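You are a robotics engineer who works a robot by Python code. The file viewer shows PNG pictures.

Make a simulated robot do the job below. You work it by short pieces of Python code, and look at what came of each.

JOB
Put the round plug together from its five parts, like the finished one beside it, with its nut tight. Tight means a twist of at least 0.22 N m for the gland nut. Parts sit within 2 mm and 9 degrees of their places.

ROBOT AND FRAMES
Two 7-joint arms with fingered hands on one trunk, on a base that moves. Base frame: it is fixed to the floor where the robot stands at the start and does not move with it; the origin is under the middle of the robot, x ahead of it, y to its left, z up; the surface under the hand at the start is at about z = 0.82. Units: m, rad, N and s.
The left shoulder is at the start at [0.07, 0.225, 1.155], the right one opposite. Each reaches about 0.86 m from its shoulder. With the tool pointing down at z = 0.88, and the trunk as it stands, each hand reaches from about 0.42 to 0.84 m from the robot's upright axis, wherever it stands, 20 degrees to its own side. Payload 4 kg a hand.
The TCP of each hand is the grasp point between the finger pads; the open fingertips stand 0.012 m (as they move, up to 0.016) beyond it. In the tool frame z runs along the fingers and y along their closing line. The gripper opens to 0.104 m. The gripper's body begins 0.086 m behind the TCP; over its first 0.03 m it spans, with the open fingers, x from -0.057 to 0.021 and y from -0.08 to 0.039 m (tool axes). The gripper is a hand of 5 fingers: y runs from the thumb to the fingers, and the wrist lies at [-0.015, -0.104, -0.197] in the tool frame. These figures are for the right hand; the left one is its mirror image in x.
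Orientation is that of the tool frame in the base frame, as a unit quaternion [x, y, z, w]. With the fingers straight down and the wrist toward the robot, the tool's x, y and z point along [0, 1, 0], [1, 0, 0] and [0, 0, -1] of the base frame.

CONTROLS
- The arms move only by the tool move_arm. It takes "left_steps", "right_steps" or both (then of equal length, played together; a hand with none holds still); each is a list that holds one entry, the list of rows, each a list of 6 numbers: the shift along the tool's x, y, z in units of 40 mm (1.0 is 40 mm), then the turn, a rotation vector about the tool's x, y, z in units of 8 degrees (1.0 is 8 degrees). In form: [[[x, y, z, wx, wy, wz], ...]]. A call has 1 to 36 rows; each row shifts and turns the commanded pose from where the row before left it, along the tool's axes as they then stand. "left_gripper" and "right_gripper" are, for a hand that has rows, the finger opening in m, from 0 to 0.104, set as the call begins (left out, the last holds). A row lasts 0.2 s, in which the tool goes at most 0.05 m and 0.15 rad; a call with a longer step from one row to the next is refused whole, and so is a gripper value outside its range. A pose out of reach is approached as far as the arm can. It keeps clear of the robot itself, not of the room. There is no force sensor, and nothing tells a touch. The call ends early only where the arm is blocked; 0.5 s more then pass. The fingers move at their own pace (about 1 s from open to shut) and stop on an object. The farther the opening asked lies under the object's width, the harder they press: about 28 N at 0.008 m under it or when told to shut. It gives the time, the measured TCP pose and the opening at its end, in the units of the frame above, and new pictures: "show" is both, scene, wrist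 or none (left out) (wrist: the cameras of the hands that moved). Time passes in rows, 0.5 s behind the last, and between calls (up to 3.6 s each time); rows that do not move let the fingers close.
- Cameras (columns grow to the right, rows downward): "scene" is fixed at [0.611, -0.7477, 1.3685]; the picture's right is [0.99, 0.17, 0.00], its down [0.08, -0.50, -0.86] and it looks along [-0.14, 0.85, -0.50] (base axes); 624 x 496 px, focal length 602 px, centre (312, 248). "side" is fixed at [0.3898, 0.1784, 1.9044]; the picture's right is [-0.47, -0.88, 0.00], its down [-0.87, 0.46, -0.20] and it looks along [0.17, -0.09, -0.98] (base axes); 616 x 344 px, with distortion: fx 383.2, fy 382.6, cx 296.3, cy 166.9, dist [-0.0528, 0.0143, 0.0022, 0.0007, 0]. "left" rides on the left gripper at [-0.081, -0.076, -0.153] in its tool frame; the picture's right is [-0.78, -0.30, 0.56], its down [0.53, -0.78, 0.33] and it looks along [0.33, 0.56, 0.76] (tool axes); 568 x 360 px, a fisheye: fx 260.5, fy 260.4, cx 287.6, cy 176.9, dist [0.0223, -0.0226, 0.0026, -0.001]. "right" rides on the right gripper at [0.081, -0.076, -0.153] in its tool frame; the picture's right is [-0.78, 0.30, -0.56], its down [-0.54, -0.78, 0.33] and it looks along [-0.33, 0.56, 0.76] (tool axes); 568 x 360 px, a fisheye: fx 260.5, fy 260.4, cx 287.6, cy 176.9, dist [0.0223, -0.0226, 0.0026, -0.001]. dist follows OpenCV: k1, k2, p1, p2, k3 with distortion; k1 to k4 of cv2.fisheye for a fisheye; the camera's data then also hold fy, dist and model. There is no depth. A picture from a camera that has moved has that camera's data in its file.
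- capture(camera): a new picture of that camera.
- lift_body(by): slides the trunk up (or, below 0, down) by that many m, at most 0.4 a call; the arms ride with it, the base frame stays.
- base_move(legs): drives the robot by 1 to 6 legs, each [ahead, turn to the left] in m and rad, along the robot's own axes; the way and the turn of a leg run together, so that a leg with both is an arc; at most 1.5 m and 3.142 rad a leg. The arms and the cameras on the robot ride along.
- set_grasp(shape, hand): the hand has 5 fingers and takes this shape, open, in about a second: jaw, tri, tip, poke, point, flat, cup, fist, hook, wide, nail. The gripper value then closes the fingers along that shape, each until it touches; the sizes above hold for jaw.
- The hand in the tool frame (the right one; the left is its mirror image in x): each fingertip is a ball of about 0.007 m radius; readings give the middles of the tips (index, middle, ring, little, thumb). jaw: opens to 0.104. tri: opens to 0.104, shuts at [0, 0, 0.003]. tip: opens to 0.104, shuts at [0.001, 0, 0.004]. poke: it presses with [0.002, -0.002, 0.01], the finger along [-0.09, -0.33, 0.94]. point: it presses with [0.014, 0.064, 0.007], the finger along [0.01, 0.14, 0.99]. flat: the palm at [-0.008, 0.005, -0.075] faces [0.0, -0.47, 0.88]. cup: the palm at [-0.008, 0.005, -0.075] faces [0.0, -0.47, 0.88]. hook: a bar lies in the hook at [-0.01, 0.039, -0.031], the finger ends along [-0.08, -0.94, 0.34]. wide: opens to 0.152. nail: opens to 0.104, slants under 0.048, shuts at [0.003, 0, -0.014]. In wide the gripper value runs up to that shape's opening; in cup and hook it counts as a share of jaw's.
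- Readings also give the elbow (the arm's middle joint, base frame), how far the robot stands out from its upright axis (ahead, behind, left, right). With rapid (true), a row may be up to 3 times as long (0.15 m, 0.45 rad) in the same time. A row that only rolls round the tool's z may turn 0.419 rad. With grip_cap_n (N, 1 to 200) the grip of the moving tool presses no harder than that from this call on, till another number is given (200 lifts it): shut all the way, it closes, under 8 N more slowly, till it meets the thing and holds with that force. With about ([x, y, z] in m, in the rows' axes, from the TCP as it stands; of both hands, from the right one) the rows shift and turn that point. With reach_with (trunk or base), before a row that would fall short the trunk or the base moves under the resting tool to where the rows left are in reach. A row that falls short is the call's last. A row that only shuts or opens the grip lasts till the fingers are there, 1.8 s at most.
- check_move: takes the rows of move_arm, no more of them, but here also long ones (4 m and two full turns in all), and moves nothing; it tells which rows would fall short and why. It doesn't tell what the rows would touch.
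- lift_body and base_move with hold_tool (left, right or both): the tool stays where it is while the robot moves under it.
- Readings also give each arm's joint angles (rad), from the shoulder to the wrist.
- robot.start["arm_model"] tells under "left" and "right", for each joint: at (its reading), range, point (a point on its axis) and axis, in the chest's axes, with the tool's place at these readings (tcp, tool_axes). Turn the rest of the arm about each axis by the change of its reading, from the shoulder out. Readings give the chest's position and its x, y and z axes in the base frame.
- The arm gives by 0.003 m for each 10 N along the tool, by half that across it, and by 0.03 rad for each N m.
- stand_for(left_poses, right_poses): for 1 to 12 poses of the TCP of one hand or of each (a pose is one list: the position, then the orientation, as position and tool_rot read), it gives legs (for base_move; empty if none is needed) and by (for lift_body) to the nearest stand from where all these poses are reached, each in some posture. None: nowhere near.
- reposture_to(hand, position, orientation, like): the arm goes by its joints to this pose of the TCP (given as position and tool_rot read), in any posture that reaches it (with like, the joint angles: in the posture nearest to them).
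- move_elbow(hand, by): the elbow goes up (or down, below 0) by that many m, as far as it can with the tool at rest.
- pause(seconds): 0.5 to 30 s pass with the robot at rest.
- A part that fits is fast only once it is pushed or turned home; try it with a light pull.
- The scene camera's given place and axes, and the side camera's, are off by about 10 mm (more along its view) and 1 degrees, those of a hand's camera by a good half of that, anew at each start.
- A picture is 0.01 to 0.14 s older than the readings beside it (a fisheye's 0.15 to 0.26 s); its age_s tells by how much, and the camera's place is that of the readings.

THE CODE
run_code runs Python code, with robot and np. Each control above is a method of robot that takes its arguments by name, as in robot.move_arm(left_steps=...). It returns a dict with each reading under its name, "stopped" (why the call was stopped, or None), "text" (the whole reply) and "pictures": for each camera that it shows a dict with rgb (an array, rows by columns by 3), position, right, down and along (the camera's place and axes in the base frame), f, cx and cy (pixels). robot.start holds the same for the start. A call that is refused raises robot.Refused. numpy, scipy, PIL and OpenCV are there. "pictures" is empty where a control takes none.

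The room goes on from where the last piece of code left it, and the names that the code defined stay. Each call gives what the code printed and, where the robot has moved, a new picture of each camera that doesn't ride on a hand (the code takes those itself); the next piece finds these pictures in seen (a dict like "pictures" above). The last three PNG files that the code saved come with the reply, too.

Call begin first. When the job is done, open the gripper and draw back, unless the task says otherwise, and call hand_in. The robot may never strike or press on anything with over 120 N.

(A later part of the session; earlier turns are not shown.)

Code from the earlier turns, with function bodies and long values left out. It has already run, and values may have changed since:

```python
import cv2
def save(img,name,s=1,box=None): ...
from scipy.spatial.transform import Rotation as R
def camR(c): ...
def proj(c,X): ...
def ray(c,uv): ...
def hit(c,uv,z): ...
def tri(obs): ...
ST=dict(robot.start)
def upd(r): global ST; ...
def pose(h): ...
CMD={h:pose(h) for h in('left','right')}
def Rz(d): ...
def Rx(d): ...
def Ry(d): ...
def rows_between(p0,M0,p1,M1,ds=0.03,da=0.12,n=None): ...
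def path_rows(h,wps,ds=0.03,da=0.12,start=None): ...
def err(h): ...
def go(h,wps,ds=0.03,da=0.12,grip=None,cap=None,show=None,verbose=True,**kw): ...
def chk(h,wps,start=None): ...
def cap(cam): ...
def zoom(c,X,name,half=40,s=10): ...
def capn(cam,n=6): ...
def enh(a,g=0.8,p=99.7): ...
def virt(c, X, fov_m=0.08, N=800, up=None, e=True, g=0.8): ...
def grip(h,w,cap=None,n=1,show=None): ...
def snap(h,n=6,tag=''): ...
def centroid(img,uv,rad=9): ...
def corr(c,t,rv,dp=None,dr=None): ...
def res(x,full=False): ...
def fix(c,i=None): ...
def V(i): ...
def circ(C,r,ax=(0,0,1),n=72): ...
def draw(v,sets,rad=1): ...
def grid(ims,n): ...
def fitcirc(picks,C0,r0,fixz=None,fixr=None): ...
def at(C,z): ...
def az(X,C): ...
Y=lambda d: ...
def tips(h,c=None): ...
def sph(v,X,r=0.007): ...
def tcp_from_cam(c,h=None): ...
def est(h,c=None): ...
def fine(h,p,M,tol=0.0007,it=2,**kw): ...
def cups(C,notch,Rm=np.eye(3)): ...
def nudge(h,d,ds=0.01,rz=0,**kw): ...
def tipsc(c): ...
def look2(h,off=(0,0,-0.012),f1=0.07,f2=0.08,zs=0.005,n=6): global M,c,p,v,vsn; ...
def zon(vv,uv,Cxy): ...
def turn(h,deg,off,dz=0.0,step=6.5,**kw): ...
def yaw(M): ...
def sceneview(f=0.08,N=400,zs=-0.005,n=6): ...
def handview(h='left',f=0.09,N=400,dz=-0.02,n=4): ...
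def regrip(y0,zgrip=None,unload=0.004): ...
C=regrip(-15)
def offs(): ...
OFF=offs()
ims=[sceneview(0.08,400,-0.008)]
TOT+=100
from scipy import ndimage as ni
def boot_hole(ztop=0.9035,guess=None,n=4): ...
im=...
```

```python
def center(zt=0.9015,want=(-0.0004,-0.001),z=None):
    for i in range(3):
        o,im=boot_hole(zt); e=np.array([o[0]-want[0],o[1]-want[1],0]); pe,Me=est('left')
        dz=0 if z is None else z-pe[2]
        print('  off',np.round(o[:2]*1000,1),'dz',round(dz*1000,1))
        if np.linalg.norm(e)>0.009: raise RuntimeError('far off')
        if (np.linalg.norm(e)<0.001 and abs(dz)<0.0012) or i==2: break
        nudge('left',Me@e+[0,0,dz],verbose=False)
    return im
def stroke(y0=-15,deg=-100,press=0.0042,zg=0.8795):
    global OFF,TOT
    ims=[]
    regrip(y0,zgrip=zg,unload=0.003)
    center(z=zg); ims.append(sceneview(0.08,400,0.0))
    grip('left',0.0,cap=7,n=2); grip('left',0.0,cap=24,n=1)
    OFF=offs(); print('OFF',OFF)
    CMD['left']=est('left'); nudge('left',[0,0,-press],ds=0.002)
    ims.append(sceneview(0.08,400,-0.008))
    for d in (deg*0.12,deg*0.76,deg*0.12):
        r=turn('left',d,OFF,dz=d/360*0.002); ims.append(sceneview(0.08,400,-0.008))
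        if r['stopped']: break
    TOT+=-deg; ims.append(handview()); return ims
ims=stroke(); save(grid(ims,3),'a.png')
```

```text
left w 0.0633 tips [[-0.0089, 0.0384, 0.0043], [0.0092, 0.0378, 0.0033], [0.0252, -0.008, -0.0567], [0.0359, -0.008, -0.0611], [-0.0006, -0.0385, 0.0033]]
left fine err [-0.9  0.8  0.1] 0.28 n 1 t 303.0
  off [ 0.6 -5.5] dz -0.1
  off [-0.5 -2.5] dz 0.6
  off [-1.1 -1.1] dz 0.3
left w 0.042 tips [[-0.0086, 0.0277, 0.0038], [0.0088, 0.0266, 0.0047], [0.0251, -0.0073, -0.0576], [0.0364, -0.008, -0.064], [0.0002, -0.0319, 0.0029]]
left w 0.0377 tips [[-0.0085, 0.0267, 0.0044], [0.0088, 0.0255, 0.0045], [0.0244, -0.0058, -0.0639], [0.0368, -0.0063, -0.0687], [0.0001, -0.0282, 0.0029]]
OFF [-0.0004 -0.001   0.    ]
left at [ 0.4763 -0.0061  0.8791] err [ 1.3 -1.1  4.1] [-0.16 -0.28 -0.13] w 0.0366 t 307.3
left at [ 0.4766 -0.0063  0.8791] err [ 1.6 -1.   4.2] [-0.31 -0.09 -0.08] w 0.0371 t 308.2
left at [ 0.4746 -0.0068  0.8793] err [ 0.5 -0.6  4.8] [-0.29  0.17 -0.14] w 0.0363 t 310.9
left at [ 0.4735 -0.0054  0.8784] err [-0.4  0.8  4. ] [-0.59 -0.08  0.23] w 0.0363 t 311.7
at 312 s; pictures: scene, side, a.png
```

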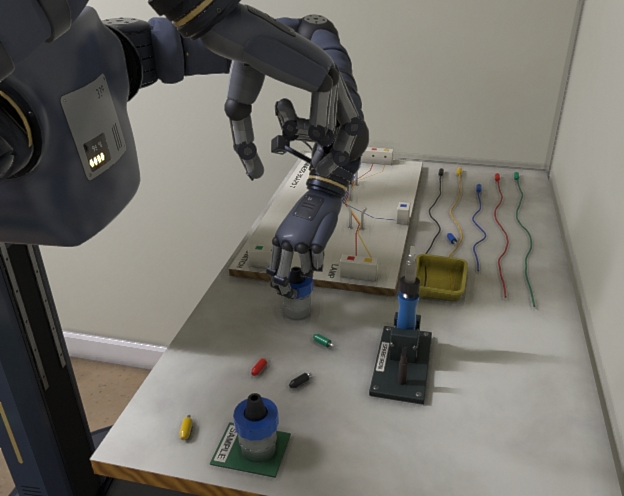

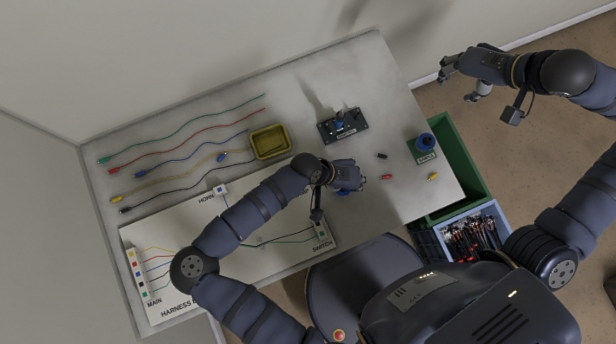

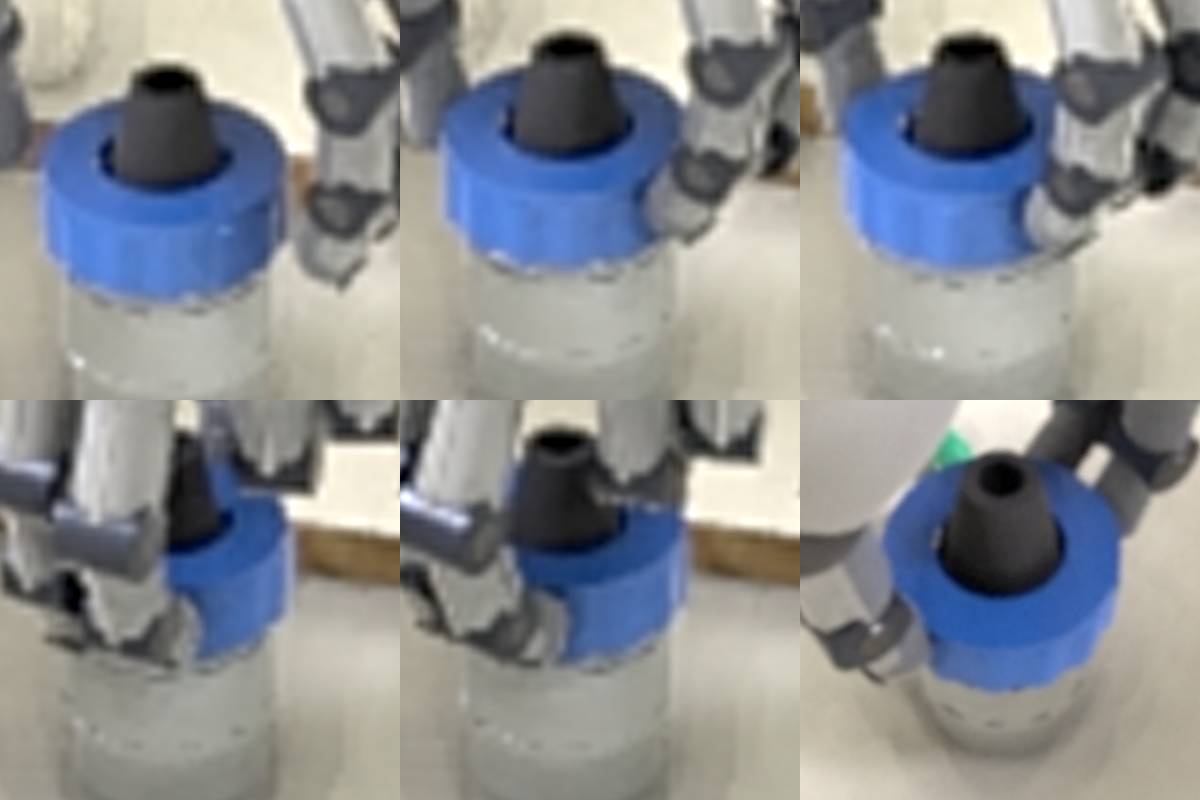

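```python
def H(h,tilt=0):
    z=np.array([np.cos(np.radians(h))*np.cos(np.radians(tilt)),np.sin(np.radians(h))*np.cos(np.radians(tilt)),-np.sin(np.radians(tilt))])
    y=np.array([np.sin(np.radians(h)),-np.cos(np.radians(h)),0]); return np.array([np.cross(y,z),y,z]).T
nudge('left',[0,0,0.003],ds=0.002)
CMD['right']=est('right')
for G in ([0.49,0.0,1.0],[0.51,0.02,1.0]):
    G=np.array(G)
    for hh in (70,90):
        Mh=H(hh); print('G',G,'h',hh)
        chk('right',[([0.50,-0.2,1.1],H(hh,40)),(G-0.12*Mh[:,2],Mh),(G,Mh)])
    Gl=G+[0,0,0.037]
    chk('left',[(Gl,Y(-115)),(Gl,Y(-60)),(Gl,Y(-20)),(Gl,Y(0))])
print(ST['chest position'])
```

```text
left at [ 0.4734 -0.005   0.8787] err [-0.5  1.2  1.3] [-0.23 -0.04  0.23] w 0.0362 t 312.3
G [0.49 0.   1.  ] h 70
right hand would fall short: row 2, 3, 4 (row 2: joint 4 at its end (1 is at the shoulder); short by 0.007 m and 0.07 rad; another posture of the arm reaches the last pose; with reach_with the robot looks for a place from which the rows are in reach)
right fingertips at the last pose, as now bent (base frame): [[0.519, -0.005, 1.008], [0.519, -0.005, 0.99], [0.465, -0.049, 0.974], [0.462, -0.054, 0.962], [0.464, 0.014, 0.999]]
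G [0.49 0.   1.  ] h 90
every row is in reach
right fingertips at the last pose, as now bent (base frame): [[0.52, 0.005, 1.008], [0.52, 0.005, 0.99], [0.484, -0.055, 0.974], [0.483, -0.061, 0.962], [0.461, 0.004, 0.999]]
every row is in reach
left fingertips at the last pose, as now bent (base frame): [[0.517, -0.008, 1.034], [0.516, 0.01, 1.034], [0.487, 0.026, 1.105], [0.486, 0.038, 1.109], [0.461, 0.001, 1.036]]
G [0.51 0.02 1.  ] h 70
right hand would fall short: row 2, 3, 4 (row 2: joint 4 at its end (1 is at the shoulder); short by 0.007 m and 0.07 rad; another posture of the arm reaches the last pose; with reach_with the robot looks for a place from which the rows are in reach)
right fingertips at the last pose, as now bent (base frame): [[0.539, 0.015, 1.008], [0.539, 0.015, 0.99], [0.485, -0.029, 0.974], [0.482, -0.034, 0.962], [0.484, 0.034, 0.999]]
G [0.51 0.02 1.  ] h 90
every row is in reach
right fingertips at the last pose, as now bent (base frame): [[0.54, 0.025, 1.008], [0.54, 0.025, 0.99], [0.504, -0.035, 0.974], [0.503, -0.041, 0.962], [0.481, 0.024, 0.999]]
every row is in reach
left fingertips at the last pose, as now bent (base frame): [[0.537, 0.012, 1.034], [0.536, 0.03, 1.034], [0.507, 0.046, 1.104], [0.506, 0.058, 1.109], [0.481, 0.021, 1.036]]
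[0.0798, 0.0003, 1.1502]
at 312 s; pictures: scene, side
```

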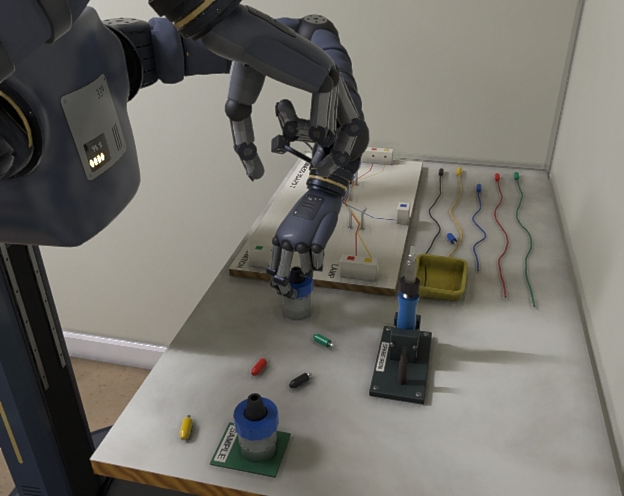

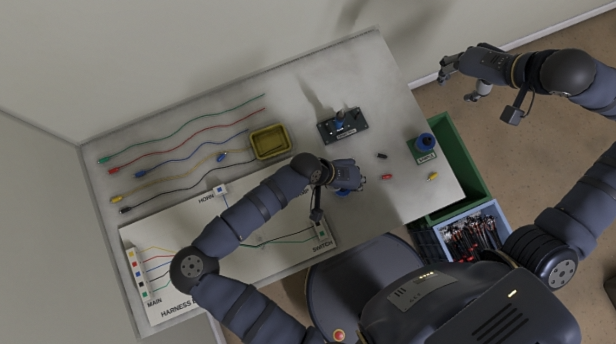

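```python
G=np.array([0.485,0.0,0.995]); Mh=H(90)
grip('right',0.07,cap=24)
go('right',[([0.50,-0.22,1.12],H(90,45))]); print(ST['right_elbow'],ST['right_joint angles'])
go('right',[(G+[0,-0.13,0.04],H(90,10))]); print(ST['right_elbow'],ST['right_joint angles'])
go('right',[(G+[0,-0.11,0],Mh)]); print(ST['right_elbow'],ST['right_joint angles'])
c=snap('right',4); save(c['rgb'],'a.png',2)
```

```text
right w 0.0698 tips [[0.0093, 0.0409, 0.0042], [-0.0088, 0.0424, 0.0042], [-0.0253, -0.0073, -0.0557], [-0.0375, -0.0088, -0.0618], [0.0001, -0.0428, 0.0028]]
right at [ 0.4994 -0.2199  1.1195] err [-0.6  0.1 -0.5] [ 0.08 -0.09 -0.21] w 0.0699 t 315.2
[0.1637, -0.5526, 1.1546] [1.96, 1.59, -1.583, 2.299, 1.827, -0.881, 1.025]
right at [ 0.4855 -0.1291  1.0324] err [ 0.5  0.9 -2.6] [-0.21 -0.09  0.24] w 0.0699 t 320.3
[0.1724, -0.551, 1.1015] [0.035, 1.438, -0.37, 2.402, 2.29, -0.045, 0.4]
right at [ 0.4842 -0.1109  0.9906] err [-0.8 -0.9 -4.4] [ 0.06  0.06 -0.17] w 0.0699 t 321.3
[0.1374, -0.5034, 0.9778] [-0.176, 1.025, -0.274, 2.292, 2.225, -0.192, 0.216]
view 70 right err [-0.9 -1.1 -4.2] [-0.06  0.06 -0.17] elbow [0.1394, -0.504, 0.9784]
at 322 s; pictures: scene, side, a.png
```

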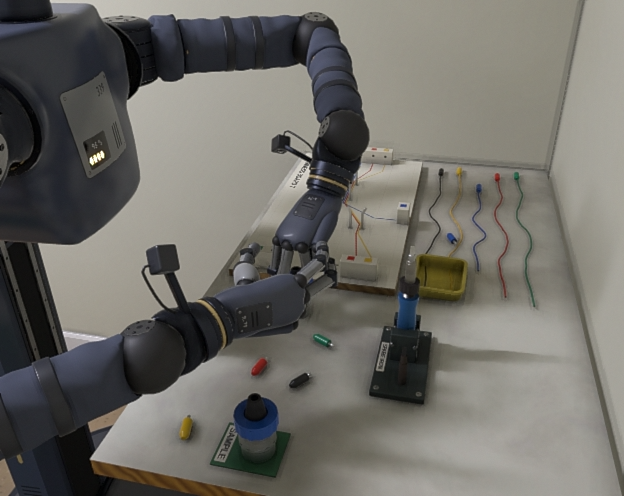

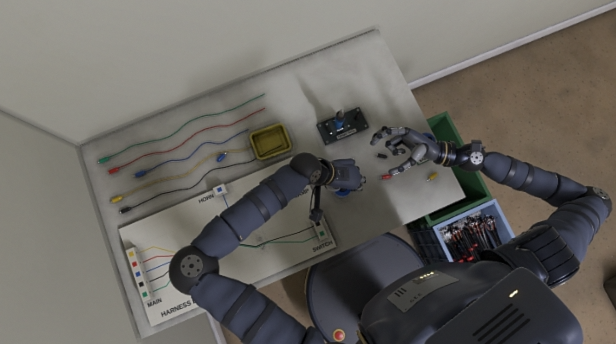

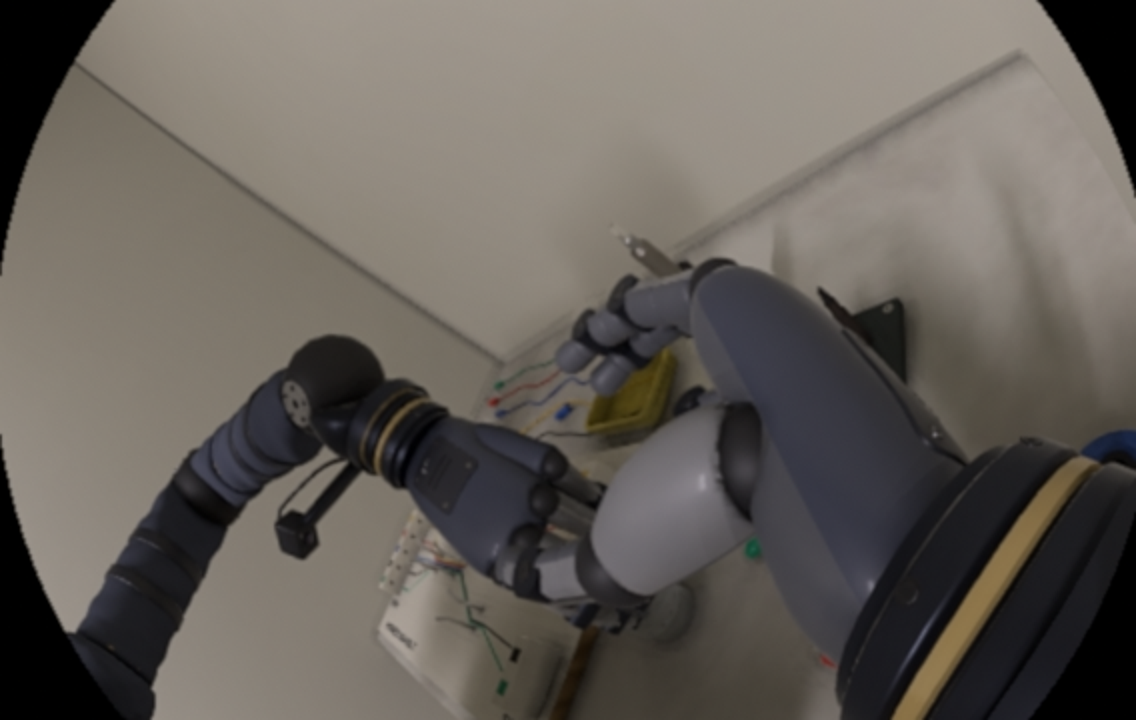

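```python
CMD['left']=est('left')
nudge('left',[0,0,0.012],ds=0.003)
a=handview(); 
c=capn('right',4); c['hand']='right'; pl=est('left')[0]
b=virt(fix(c),pl+[0,0,-0.025],0.12,400)['rgb']
save(np.hstack([a,b]),'a.png',1.5)
```

```text
left at [ 0.4746 -0.0058  0.8911] err [ 0.5  0.  -0.3] [ 0.04  0.01 -0.02] w 0.036 t 322.9
at 323 s; pictures: scene, side, a.png
```

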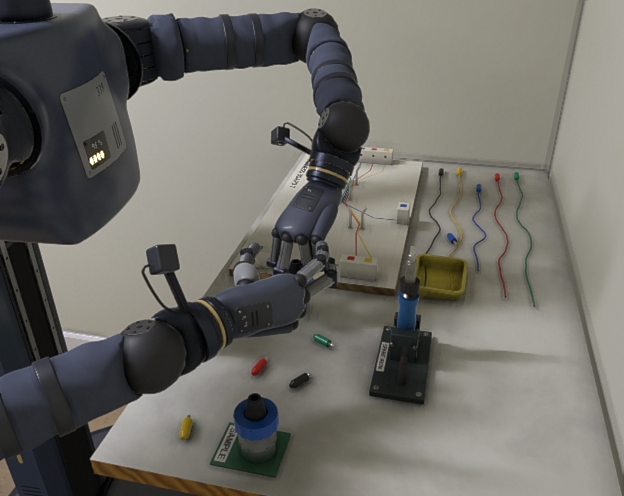

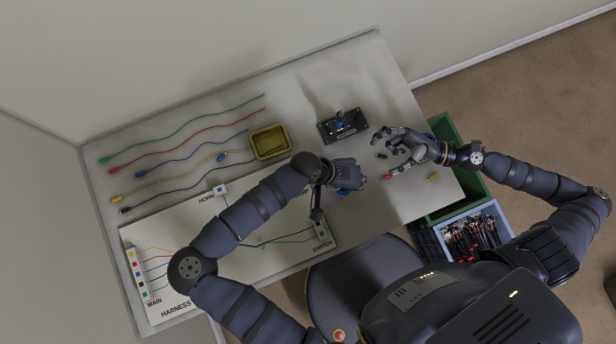

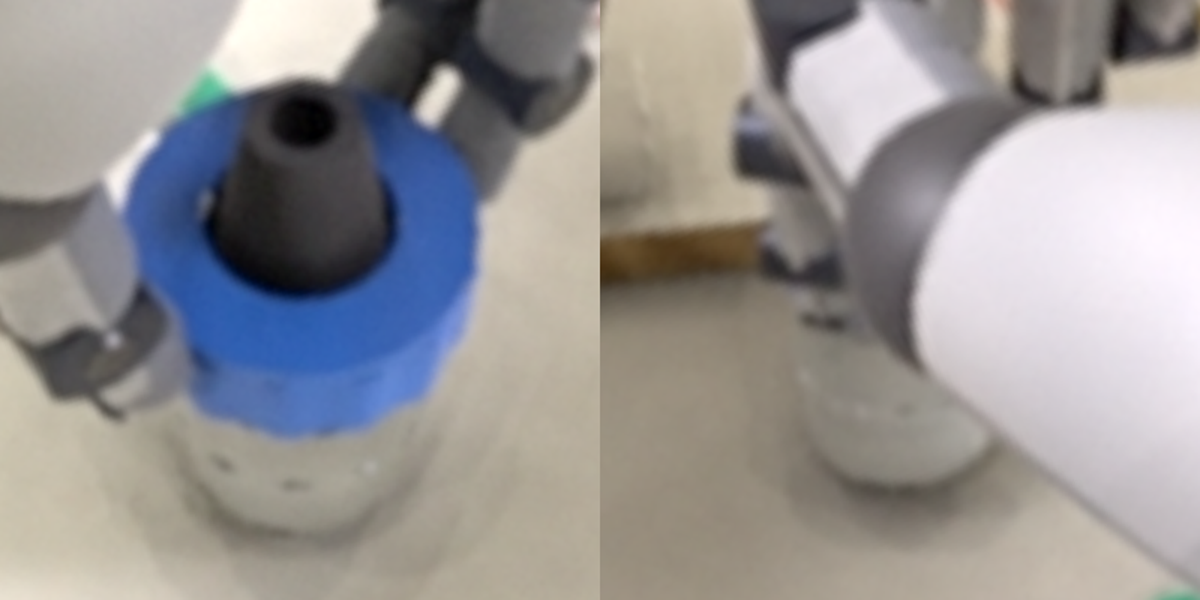

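```python
Gl=G+[0,0,0.037]
go('left',[([0.48,0.005,0.92],Y(-100)),([0.485,0.005,0.96],Y(-50)),(Gl,Y(-25))],ds=0.012,da=0.1)
fine('left',Gl,Y(-25),tol=0.001,it=1)
CMD['right']=est('right')
fine('right',G+[0,-0.05,0],Mh,tol=0.001,it=1,ds=0.015); print(ST['right_joint angles'],ST['right_elbow'])
def both(f=0.14):
    pl=est('left')[0]; X=pl+[0,0,-0.025]
    cr=capn('right',6); cr['hand']='right'; cl=capn('left',6); cl['hand']='left'; s=capn('scene',6)
    return [virt(fix(cr),X,f,530),virt(fix(cl),X,f,530),virt(s,X+[-0.011,-0.005,-0.006],f,530)]
vv=both(); save(grid([x['rgb'] for x in vv],3),'a.png')
```

```text
left at [ 0.4843 -0.0012  1.0329] err [-0.7 -1.2  0.9] [ 0.48  0.31 -0.42] w 0.036 t 327.1
left fine err [ 1.3  1.  -1.5] 0.14 n 1 t 328.1
right fine err [-0.2  1.2  1.5] 0.23 n 1 t 330.0
[0.375, 1.101, -0.949, 2.335, 2.218, 0.168, 0.255] [0.2194, -0.51, 1.0045]
at 330 s; pictures: scene, side, a.png
```

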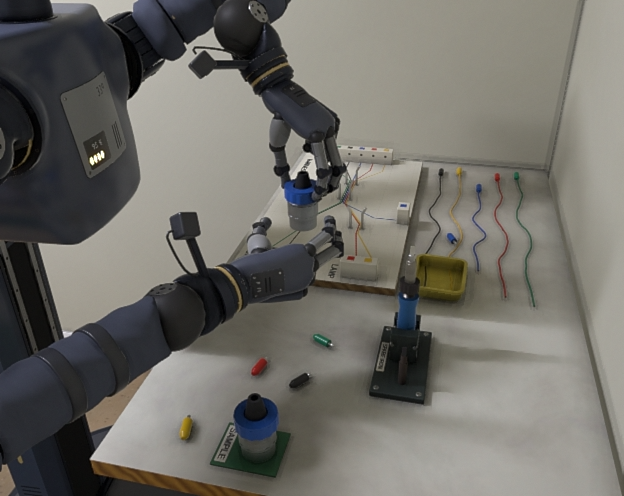

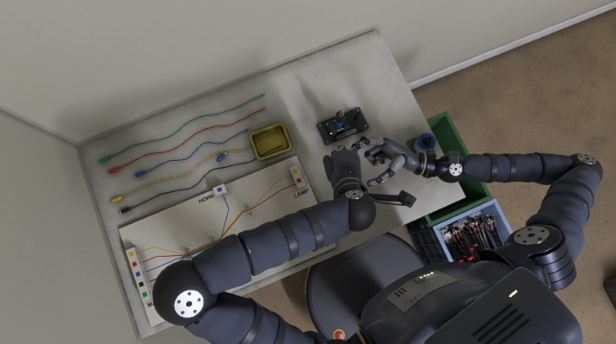

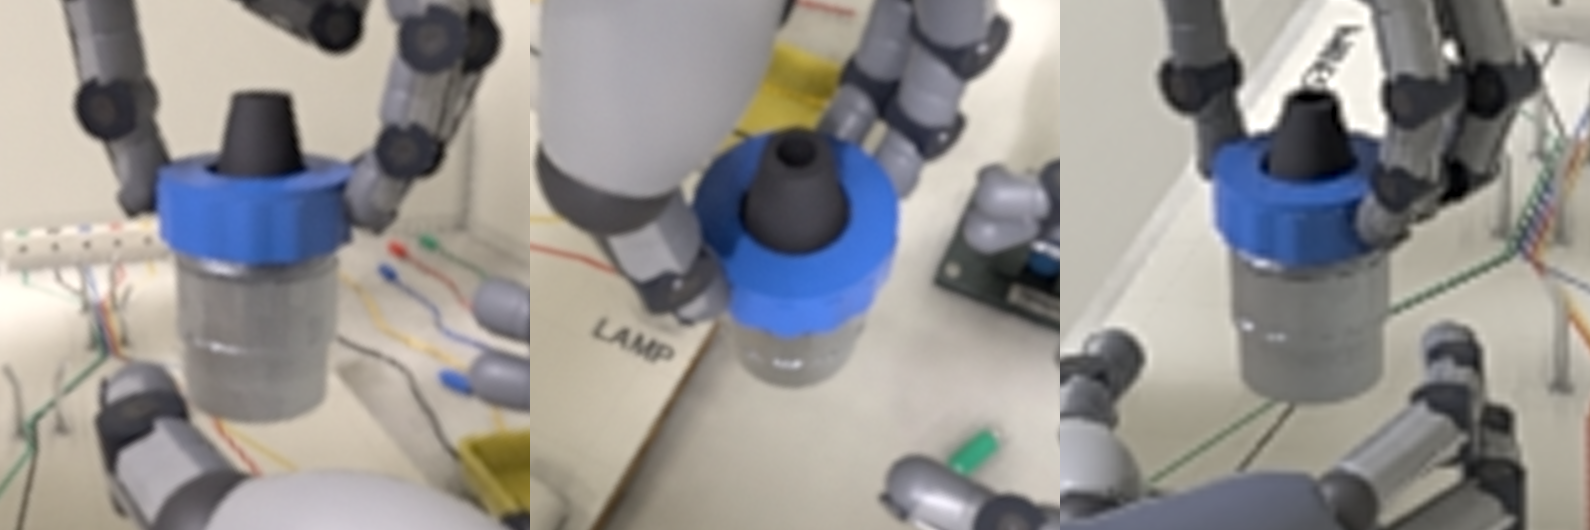

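```python
pl,Ml=est('left'); Cp=pl+Ml@offs(); print(Cp)
tg=np.array([Cp[0]+0.0005,Cp[1]-0.002,pl[2]-0.036])
grip('right',0.058)
fine('right',tg,Mh,tol=0.001,it=2,ds=0.01); print(ST['right_joint angles'])
vv=both(0.12); T=tips('right')
save(grid([draw(x,[circ(at(Cp,T[0][2]),0.0205),circ(at(Cp,T[1][2]),0.0195),sph(x,T[0]),sph(x,T[1]),sph(x,T[4])]) if i<2 else x['rgb'] for i,x in enumerate(vv)],3),'a.png')
```

```text
[0.485  0.0011 1.0301]
right w 0.0572 tips [[0.0091, 0.0368, 0.0036], [-0.009, 0.0369, 0.0035], [-0.0249, -0.007, -0.0551], [-0.0379, -0.0078, -0.0621], [0.0001, -0.0353, 0.0034]]
right fine err [ 0.1 -0.5  1.5] 0.25 n 2 t 333.6
[0.625, 0.983, -1.239, 2.332, 2.407, 0.344, 0.052]
at 334 s; pictures: scene, side, a.png
```

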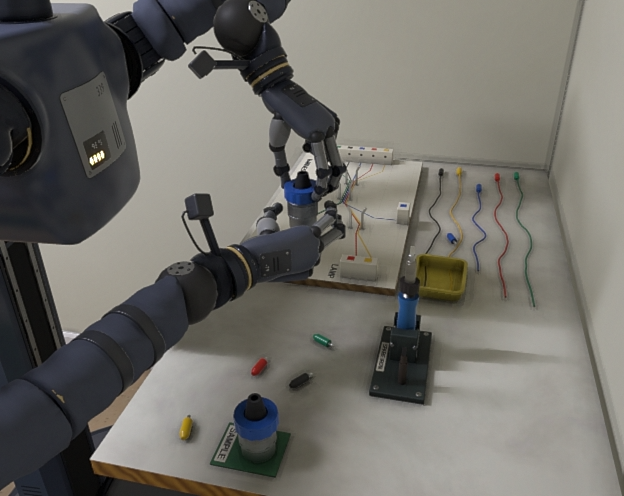

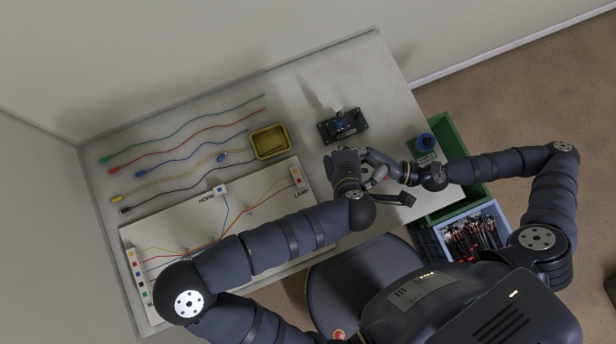

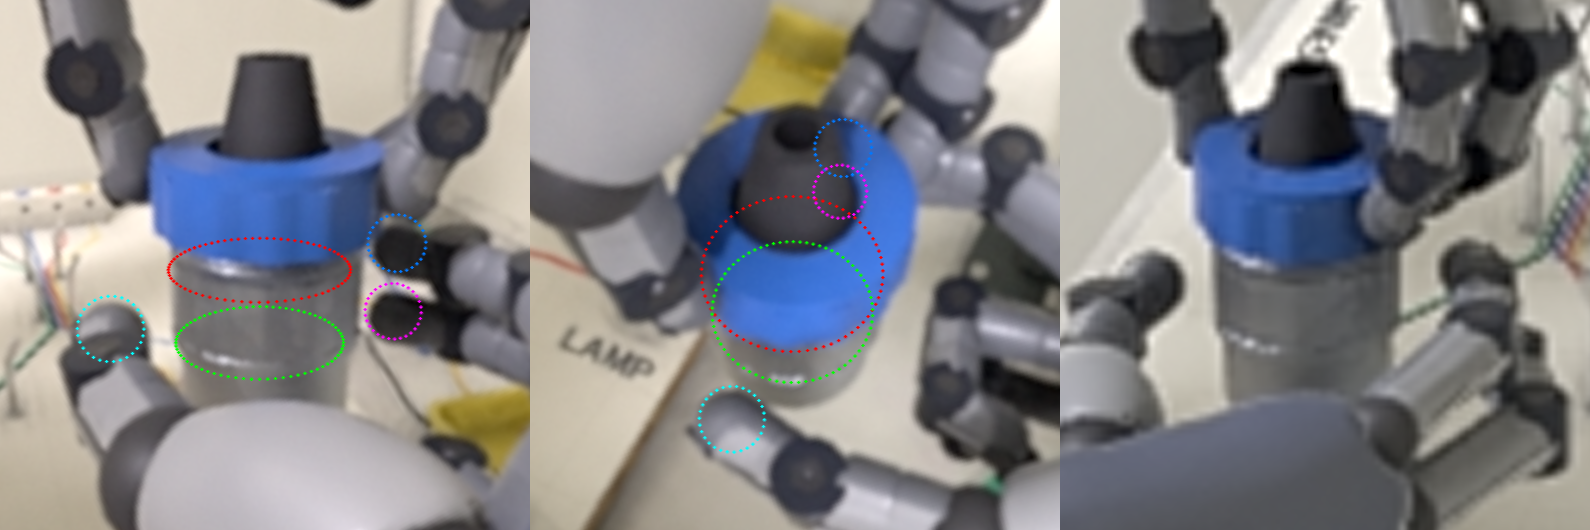

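```python
nudge('right',[0.0008,-0.0008,-0.002])
grip('right',0.0,cap=7,n=2)
grip('right',0.0,cap=30,n=2)
upd(robot.pause(seconds=0.5)); print(ST['left_gripper_width'],ST['left_fingertips'])
print(est('left')[0],est('right')[0])
vv=both(0.12); save(grid([x['rgb'] for x in vv],3),'a.png')
```

```text
right at [ 0.4856 -0.0014  0.9928] err [-0.7  0.3  0.7] [ 0.23  0.11 -0.11] w 0.0575 t 334.2
right w 0.037 tips [[0.0089, 0.0246, 0.0045], [-0.0089, 0.0231, 0.0028], [-0.0255, -0.0078, -0.0614], [-0.0362, -0.0079, -0.0658], [0.0007, -0.0283, 0.0034]]
right w 0.0306 tips [[0.0091, 0.0234, 0.004], [-0.0093, 0.0224, 0.0034], [-0.0243, -0.0048, -0.0645], [-0.0373, -0.0061, -0.07], [0.0001, -0.0259, 0.0027]]
0.036 [[-0.008, 0.0265, 0.0042], [0.0094, 0.0251, 0.0039], [0.0247, -0.0037, -0.0663], [0.0368, -0.0053, -0.071], [-0.0015, -0.0298, 0.0028]]
[0.4865 0.0006 1.0302] [ 0.4859 -0.0007  0.9924]
at 338 s; pictures: scene, side, a.png
```

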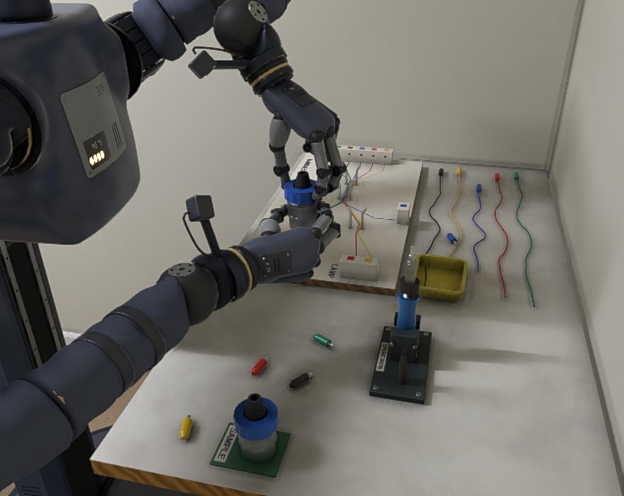

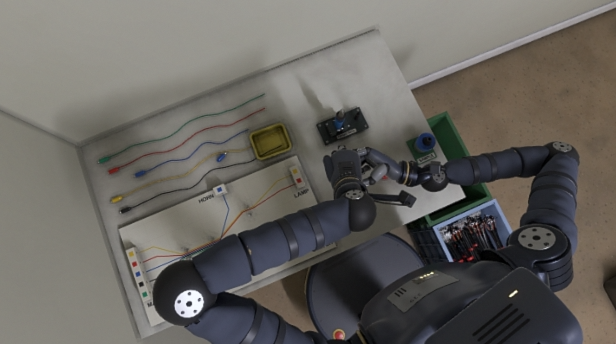

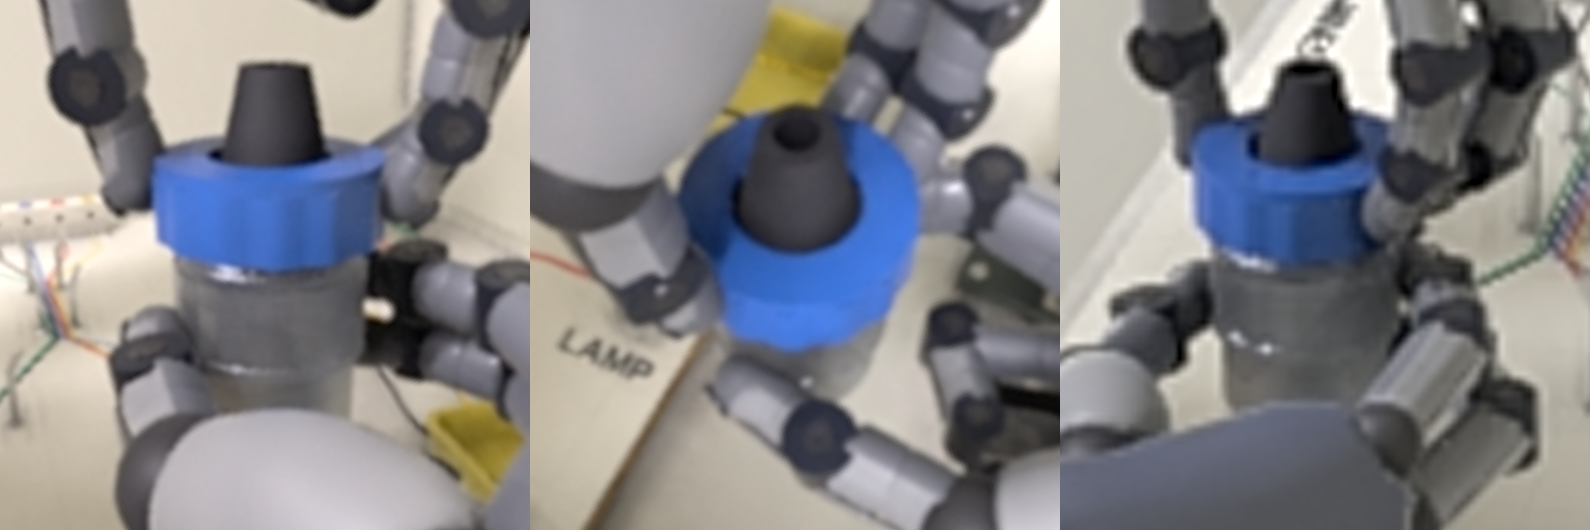

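```python
OFF=offs(); print(OFF)
CMD['left']=est('left'); CMD['right']=est('right'); RREF=CMD['right'][1].copy()
def rview(f=0.09,N=400,n=4,dz=0.022):
    cr=capn('right',n); cr['hand']='right'; p,M=tcp_from_cam(cr); return virt(fix(cr),p+M@np.array([dz,0,0.001]),f,N,up=M[:,0])['rgb']
def log():
    pl,Ml=est('left'); pr,Mr=est('right')
    el=np.degrees(R.from_matrix(Ml@CMD['left'][1].T).as_rotvec()); er=np.degrees(R.from_matrix(Mr@RREF.T).as_rotvec())
    T=np.array(ST['left_fingertips'])*1000; U=np.array(ST['right_fingertips'])*1000
    print('yaw %.1f'%yaw(Ml),'L rot',el.round(2),'R rot',er.round(2),'Lp',((pl-CMD['left'][0])*1000).round(1),'Rp',((pr-CMD['right'][0])*1000).round(1),'Lx',T[[0,1,4],0],'Rz',U[[0,1,4],2])
ims=[rview()]; log()
for d in (-10,-15,-20,-20,-20):
    r=turn('left',d,OFF,dz=d/360*0.002,step=5,verbose=False); log(); ims.append(rview())
    if r['stopped']: break
save(grid(ims,3),'a.png',1.25)
```

```text
[-0.0004 -0.002   0.    ]
yaw -24.9 L rot [0. 0. 0.] R rot [0. 0. 0.] Lp [0. 0. 0.] Rp [0. 0. 0.] Lx [-8.   9.4 -1.5] Rz [4.  3.4 2.7]
yaw -34.7 L rot [-0.11  0.21  0.13] R rot [-0.05 -0.01  0.07] Lp [-0.   0.6  0.3] Rp [-0.7  0.1 -0.2] Lx [-10.5   9.4  -0.6] Rz [4.  3.4 2.7]
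yaw -49.8 L rot [ 0.06 -0.19  0.09] R rot [-0.32 -0.07  0.25] Lp [ 0.  -0.6  1.4] Rp [-1.2 -0.5  0.2] Lx [-10.5   9.4  -0.6] Rz [4.  3.4 2.7]
yaw -69.9 L rot [-0.49  0.03 -0.06] R rot [-0.33 -0.07  0.25] Lp [-1.1 -0.5  1.7] Rp [-1.2 -0.6 -0.2] Lx [-10.5   9.4  -0.6] Rz [4.  3.4 2.7]
yaw -90.0 L rot [-0.33 -0.05 -0.14] R rot [-0.29 -0.27  0.27] Lp [-0.2 -0.7  1.9] Rp [-1.6 -0.1  0.5] Lx [-10.5   9.4  -0.6] Rz [4.1 3.4 3.2]
yaw -109.7 L rot [-0.37 -0.08  0.19] R rot [-0.28 -0.27  0.28] Lp [ 0.4 -0.8  1.4] Rp [-1.4  0.1  0.9] Lx [-10.5   9.4  -0.6] Rz [3.9 3.4 3.3]
at 343 s; pictures: scene, side, a.png
```

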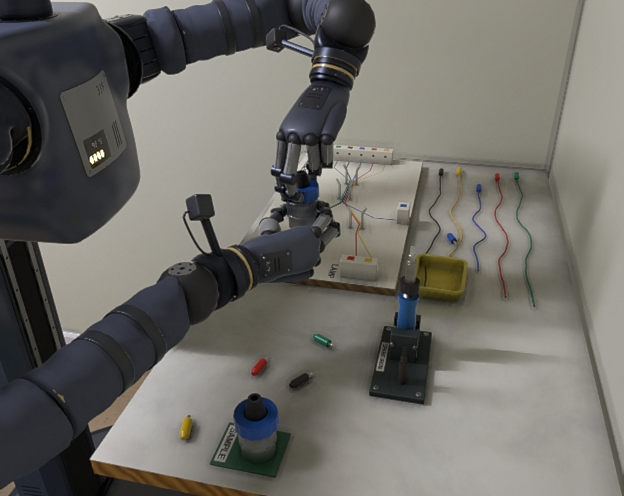

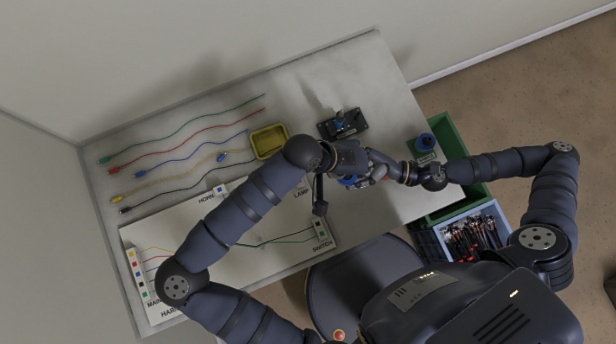

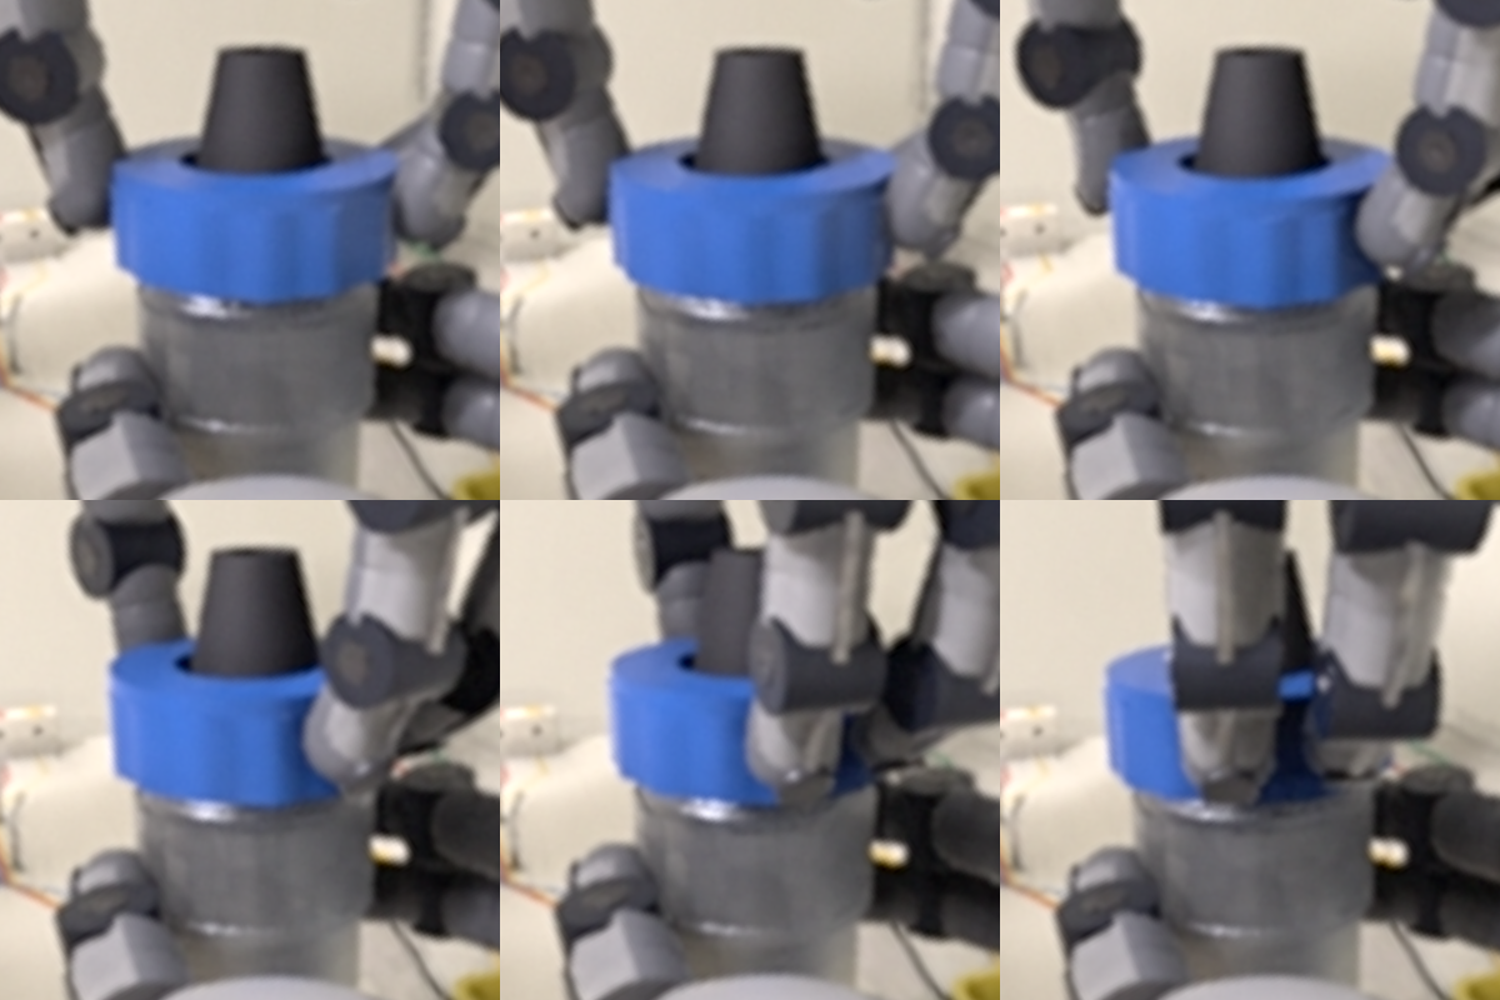

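```python
ZT=1.053
def airstroke(zg,steps=(-15,-20,-25,-25),y0=-25):
    global OFF
    regrip(y0,zgrip=zg,unload=0.0)
    center(zt=ZT,z=zg); ims=[rview()]
    grip('left',0.0,cap=7,n=2); grip('left',0.0,cap=24,n=1)
    OFF=offs(); CMD['left']=est('left'); log(); ims.append(rview())
    for d in steps:
        r=turn('left',d,OFF,dz=d/360*0.0025,step=5,verbose=False); log(); ims.append(rview())
        if r['stopped']: break
    return ims
ims=airstroke(1.030); save(grid(ims,3),'a.png',1.25)
```

```text
left w 0.0643 tips [[-0.0088, 0.0373, 0.0042], [0.0088, 0.0392, 0.004], [0.0242, -0.007, -0.0562], [0.0376, -0.0082, -0.0619], [-0.0001, -0.039, 0.0033]]
left fine err [ 0.   0.7 -0.1] 0.32 n 1 t 348.6
  off [-3.8 -0.9] dz 0.1
  off [-0.1 -1.3] dz 0.7
left w 0.0432 tips [[-0.0089, 0.028, 0.0035], [0.0087, 0.0279, 0.0036], [0.0244, -0.0072, -0.0581], [0.0361, -0.0073, -0.0641], [0.0006, -0.0314, 0.0028]]
left w 0.0383 tips [[-0.0086, 0.0272, 0.0046], [0.0086, 0.026, 0.0041], [0.0249, -0.0062, -0.0646], [0.0359, -0.0067, -0.069], [0.0006, -0.031, 0.0032]]
yaw -25.2 L rot [0. 0. 0.] R rot [-0.35 -0.07  0.3 ] Lp [0. 0. 0.] Rp [-0.1 -1.4  0.6] Lx [-8.6  8.6  0.6] Rz [4.2 3.4 2.8]
yaw -39.7 L rot [-0.04  0.14  0.48] R rot [-0.34 -0.15  0.27] Lp [-0.5  0.5  0.4] Rp [-0.2 -1.7  0.9] Lx [-8.6  8.6 -0.6] Rz [4.3 3.4 2.8]
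yaw -60.1 L rot [-0.34 -0.08  0.12] R rot [-0.36 -0.13  0.16] Lp [-0.4  1.  -0.1] Rp [ 0.4 -1.4  0.3] Lx [-8.6  9.  -0.6] Rz [4.1 3.4 2.8]
yaw -85.1 L rot [-0.28  0.13  0.09] R rot [-0.38 -0.18  0.19] Lp [-0.3  0.3  1.5] Rp [ 0.  -0.7  0.6] Lx [-8.6  9.1  0.1] Rz [4.1 3.4 2.8]
yaw -110.0 L rot [-0.17 -0.23  0.16] R rot [-0.35 -0.11  0.16] Lp [ 0.6 -0.4  1.3] Rp [ 0.3 -0.7  0.3] Lx [-8.6  7.8  0.1] Rz [4.6 3.4 2.6]
at 357 s; pictures: scene, side, a.png
```

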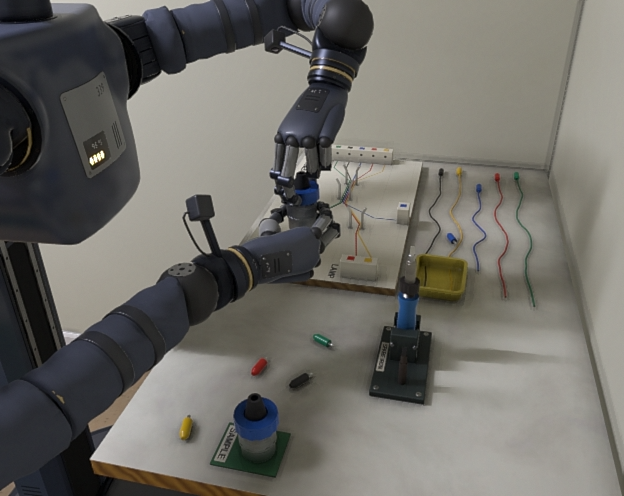

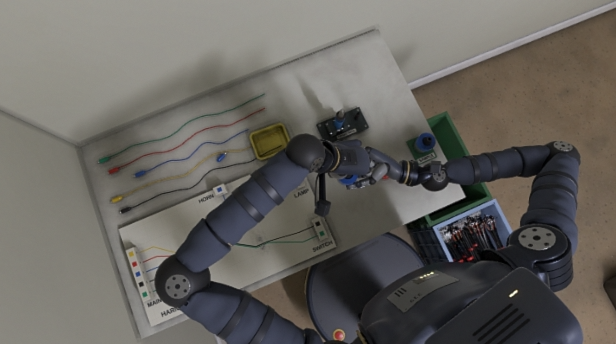

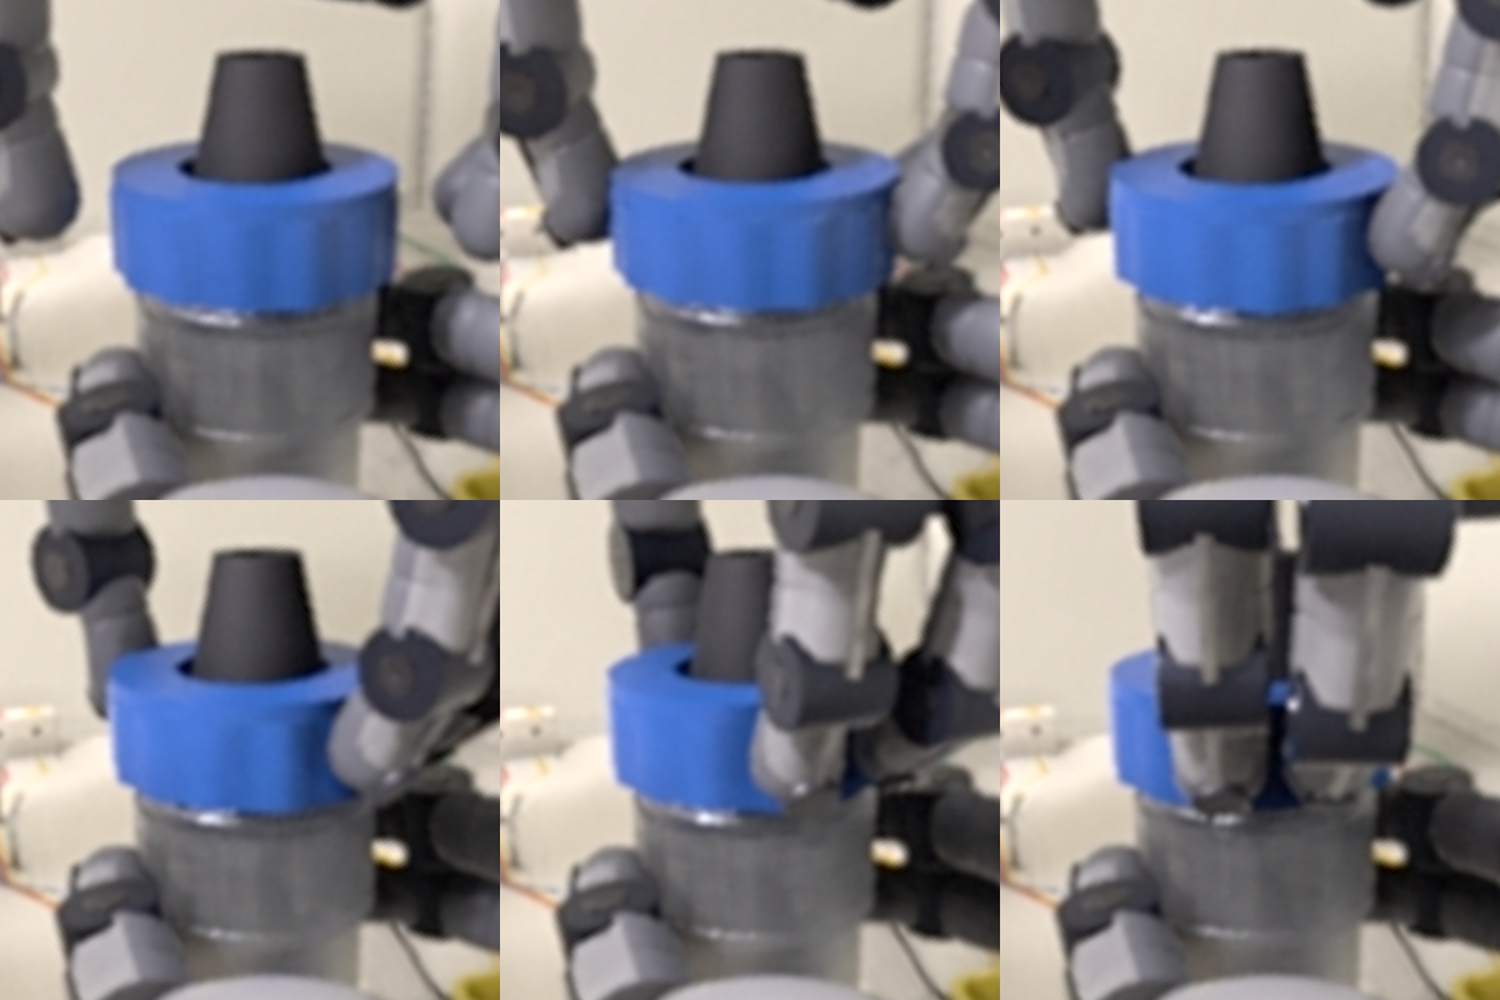

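```python
def log():
    pl,Ml=est('left'); pr,Mr=est('right')
    el=np.degrees(R.from_matrix(Ml@CMD['left'][1].T).as_rotvec()); er=np.degrees(R.from_matrix(Mr@RREF.T).as_rotvec())
    T=np.array(ST['left_fingertips'])*1000; U=np.array(ST['right_fingertips'])*1000
    print('yaw %.1f'%yaw(Ml),'L rot',el.round(2),'R rot',er.round(2),'Lp',((pl-CMD['left'][0])*1000).round(1),'Rp',((pr-CMD['right'][0])*1000).round(1),'Lx',T[[0,1,4],0],'Rz',U[[0,1,4],2])
    return el[2]-(er[2]-0.22)
def airstroke2(zg,steps,y0=-25,thr=0.9):
    global OFF
    regrip(y0,zgrip=zg,unload=0.0)
    center(zt=ZT,z=zg)
    grip('left',0.0,cap=7,n=2); grip('left',0.0,cap=24,n=1)
    OFF=offs(); CMD['left']=est('left'); log(); ims=[np.vstack([rview(N=300),handview(N=300,dz=-0.008)])]
    for d in steps:
        r=turn('left',d,OFF,dz=d/360*0.0025,step=5,verbose=False); tw=log(); ims.append(np.vstack([rview(N=300),handview(N=300,dz=-0.008)]))
        if r['stopped'] or tw>thr: print('twist',tw); break
    return ims
ims=airstroke2(1.0295,[-12]*7); save(grid(ims,4),'a.png',1.3)
```

```text
left w 0.0624 tips [[-0.0086, 0.0378, 0.0041], [0.0083, 0.0382, 0.0039], [0.0253, -0.0068, -0.0557], [0.0356, -0.0074, -0.0619], [0.0005, -0.0386, 0.0031]]
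left fine err [ 0.2  1.4 -0.2] 0.29 n 1 t 363.3
  off [-2.8 -2.2] dz 0.2
  off [-1.5 -0.6] dz 0.6
  off [0.2 0.2] dz -0.3
left w 0.0419 tips [[-0.0084, 0.0285, 0.0034], [0.009, 0.0287, 0.004], [0.0248, -0.0068, -0.0595], [0.0362, -0.0081, -0.0648], [-0.0002, -0.0308, 0.0028]]
left w 0.0382 tips [[-0.0085, 0.0263, 0.0041], [0.0091, 0.0268, 0.0042], [0.0249, -0.0062, -0.0642], [0.0356, -0.0074, -0.0697], [-0.0002, -0.0293, 0.0025]]
yaw -24.9 L rot [0. 0. 0.] R rot [-0.37 -0.05  0.27] Lp [0. 0. 0.] Rp [ 0.1 -0.7  1.6] Lx [-8.5  9.1 -0.2] Rz [4.  3.4 2.4]
yaw -36.7 L rot [ 0.25 -0.09  0.2 ] R rot [-0.35 -0.09  0.21] Lp [-0.5  0.9  0.4] Rp [-0.2 -0.9  1.5] Lx [-9.2  9.1 -0.2] Rz [4.  3.4 2.4]
yaw -48.8 L rot [ 0.19 -0.19  0.15] R rot [-0.35 -0.14  0.17] Lp [0.  0.3 0.5] Rp [-0.3 -1.2  1.3] Lx [-9.2  9.1  1.1] Rz [4.5 3.4 2.4]
yaw -61.0 L rot [ 0.14 -0.28 -0.06] R rot [-0.38 -0.17  0.23] Lp [-0.4  1.3  1.1] Rp [-0.6 -0.9  1.5] Lx [-9.2  9.1  1.1] Rz [4.5 4.3 2.4]
yaw -72.9 L rot [ 0.24 -0.21  0.  ] R rot [-0.36 -0.19  0.22] Lp [-1.2  0.2  0.6] Rp [-0.6 -1.1  1.8] Lx [-9.2  9.1  1.1] Rz [3.9 3.6 2.4]
yaw -84.9 L rot [ 0.15 -0.13  0.02] R rot [-0.35 -0.14  0.18] Lp [-1.7 -0.5  0.6] Rp [-0.4 -1.2  1.4] Lx [-8.2  7.8  0.3] Rz [3.9 3.6 2.4]
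yaw -96.9 L rot [ 0.23 -0.19  0.04] R rot [-0.37 -0.18  0.22] Lp [-1.1  0.1  0.5] Rp [-0.6 -1.1  1.8] Lx [-8.2  9.3  0.3] Rz [3.9 3.6 2.4]
yaw -108.9 L rot [ 0.26 -0.06  0.  ] R rot [-0.34 -0.13  0.19] Lp [-0.4 -0.1  0.5] Rp [-0.3 -1.3  1.3] Lx [-9.   7.8  1.3] Rz [3.9 3.6 3.5]
at 373 s; pictures: scene, side, a.png
```

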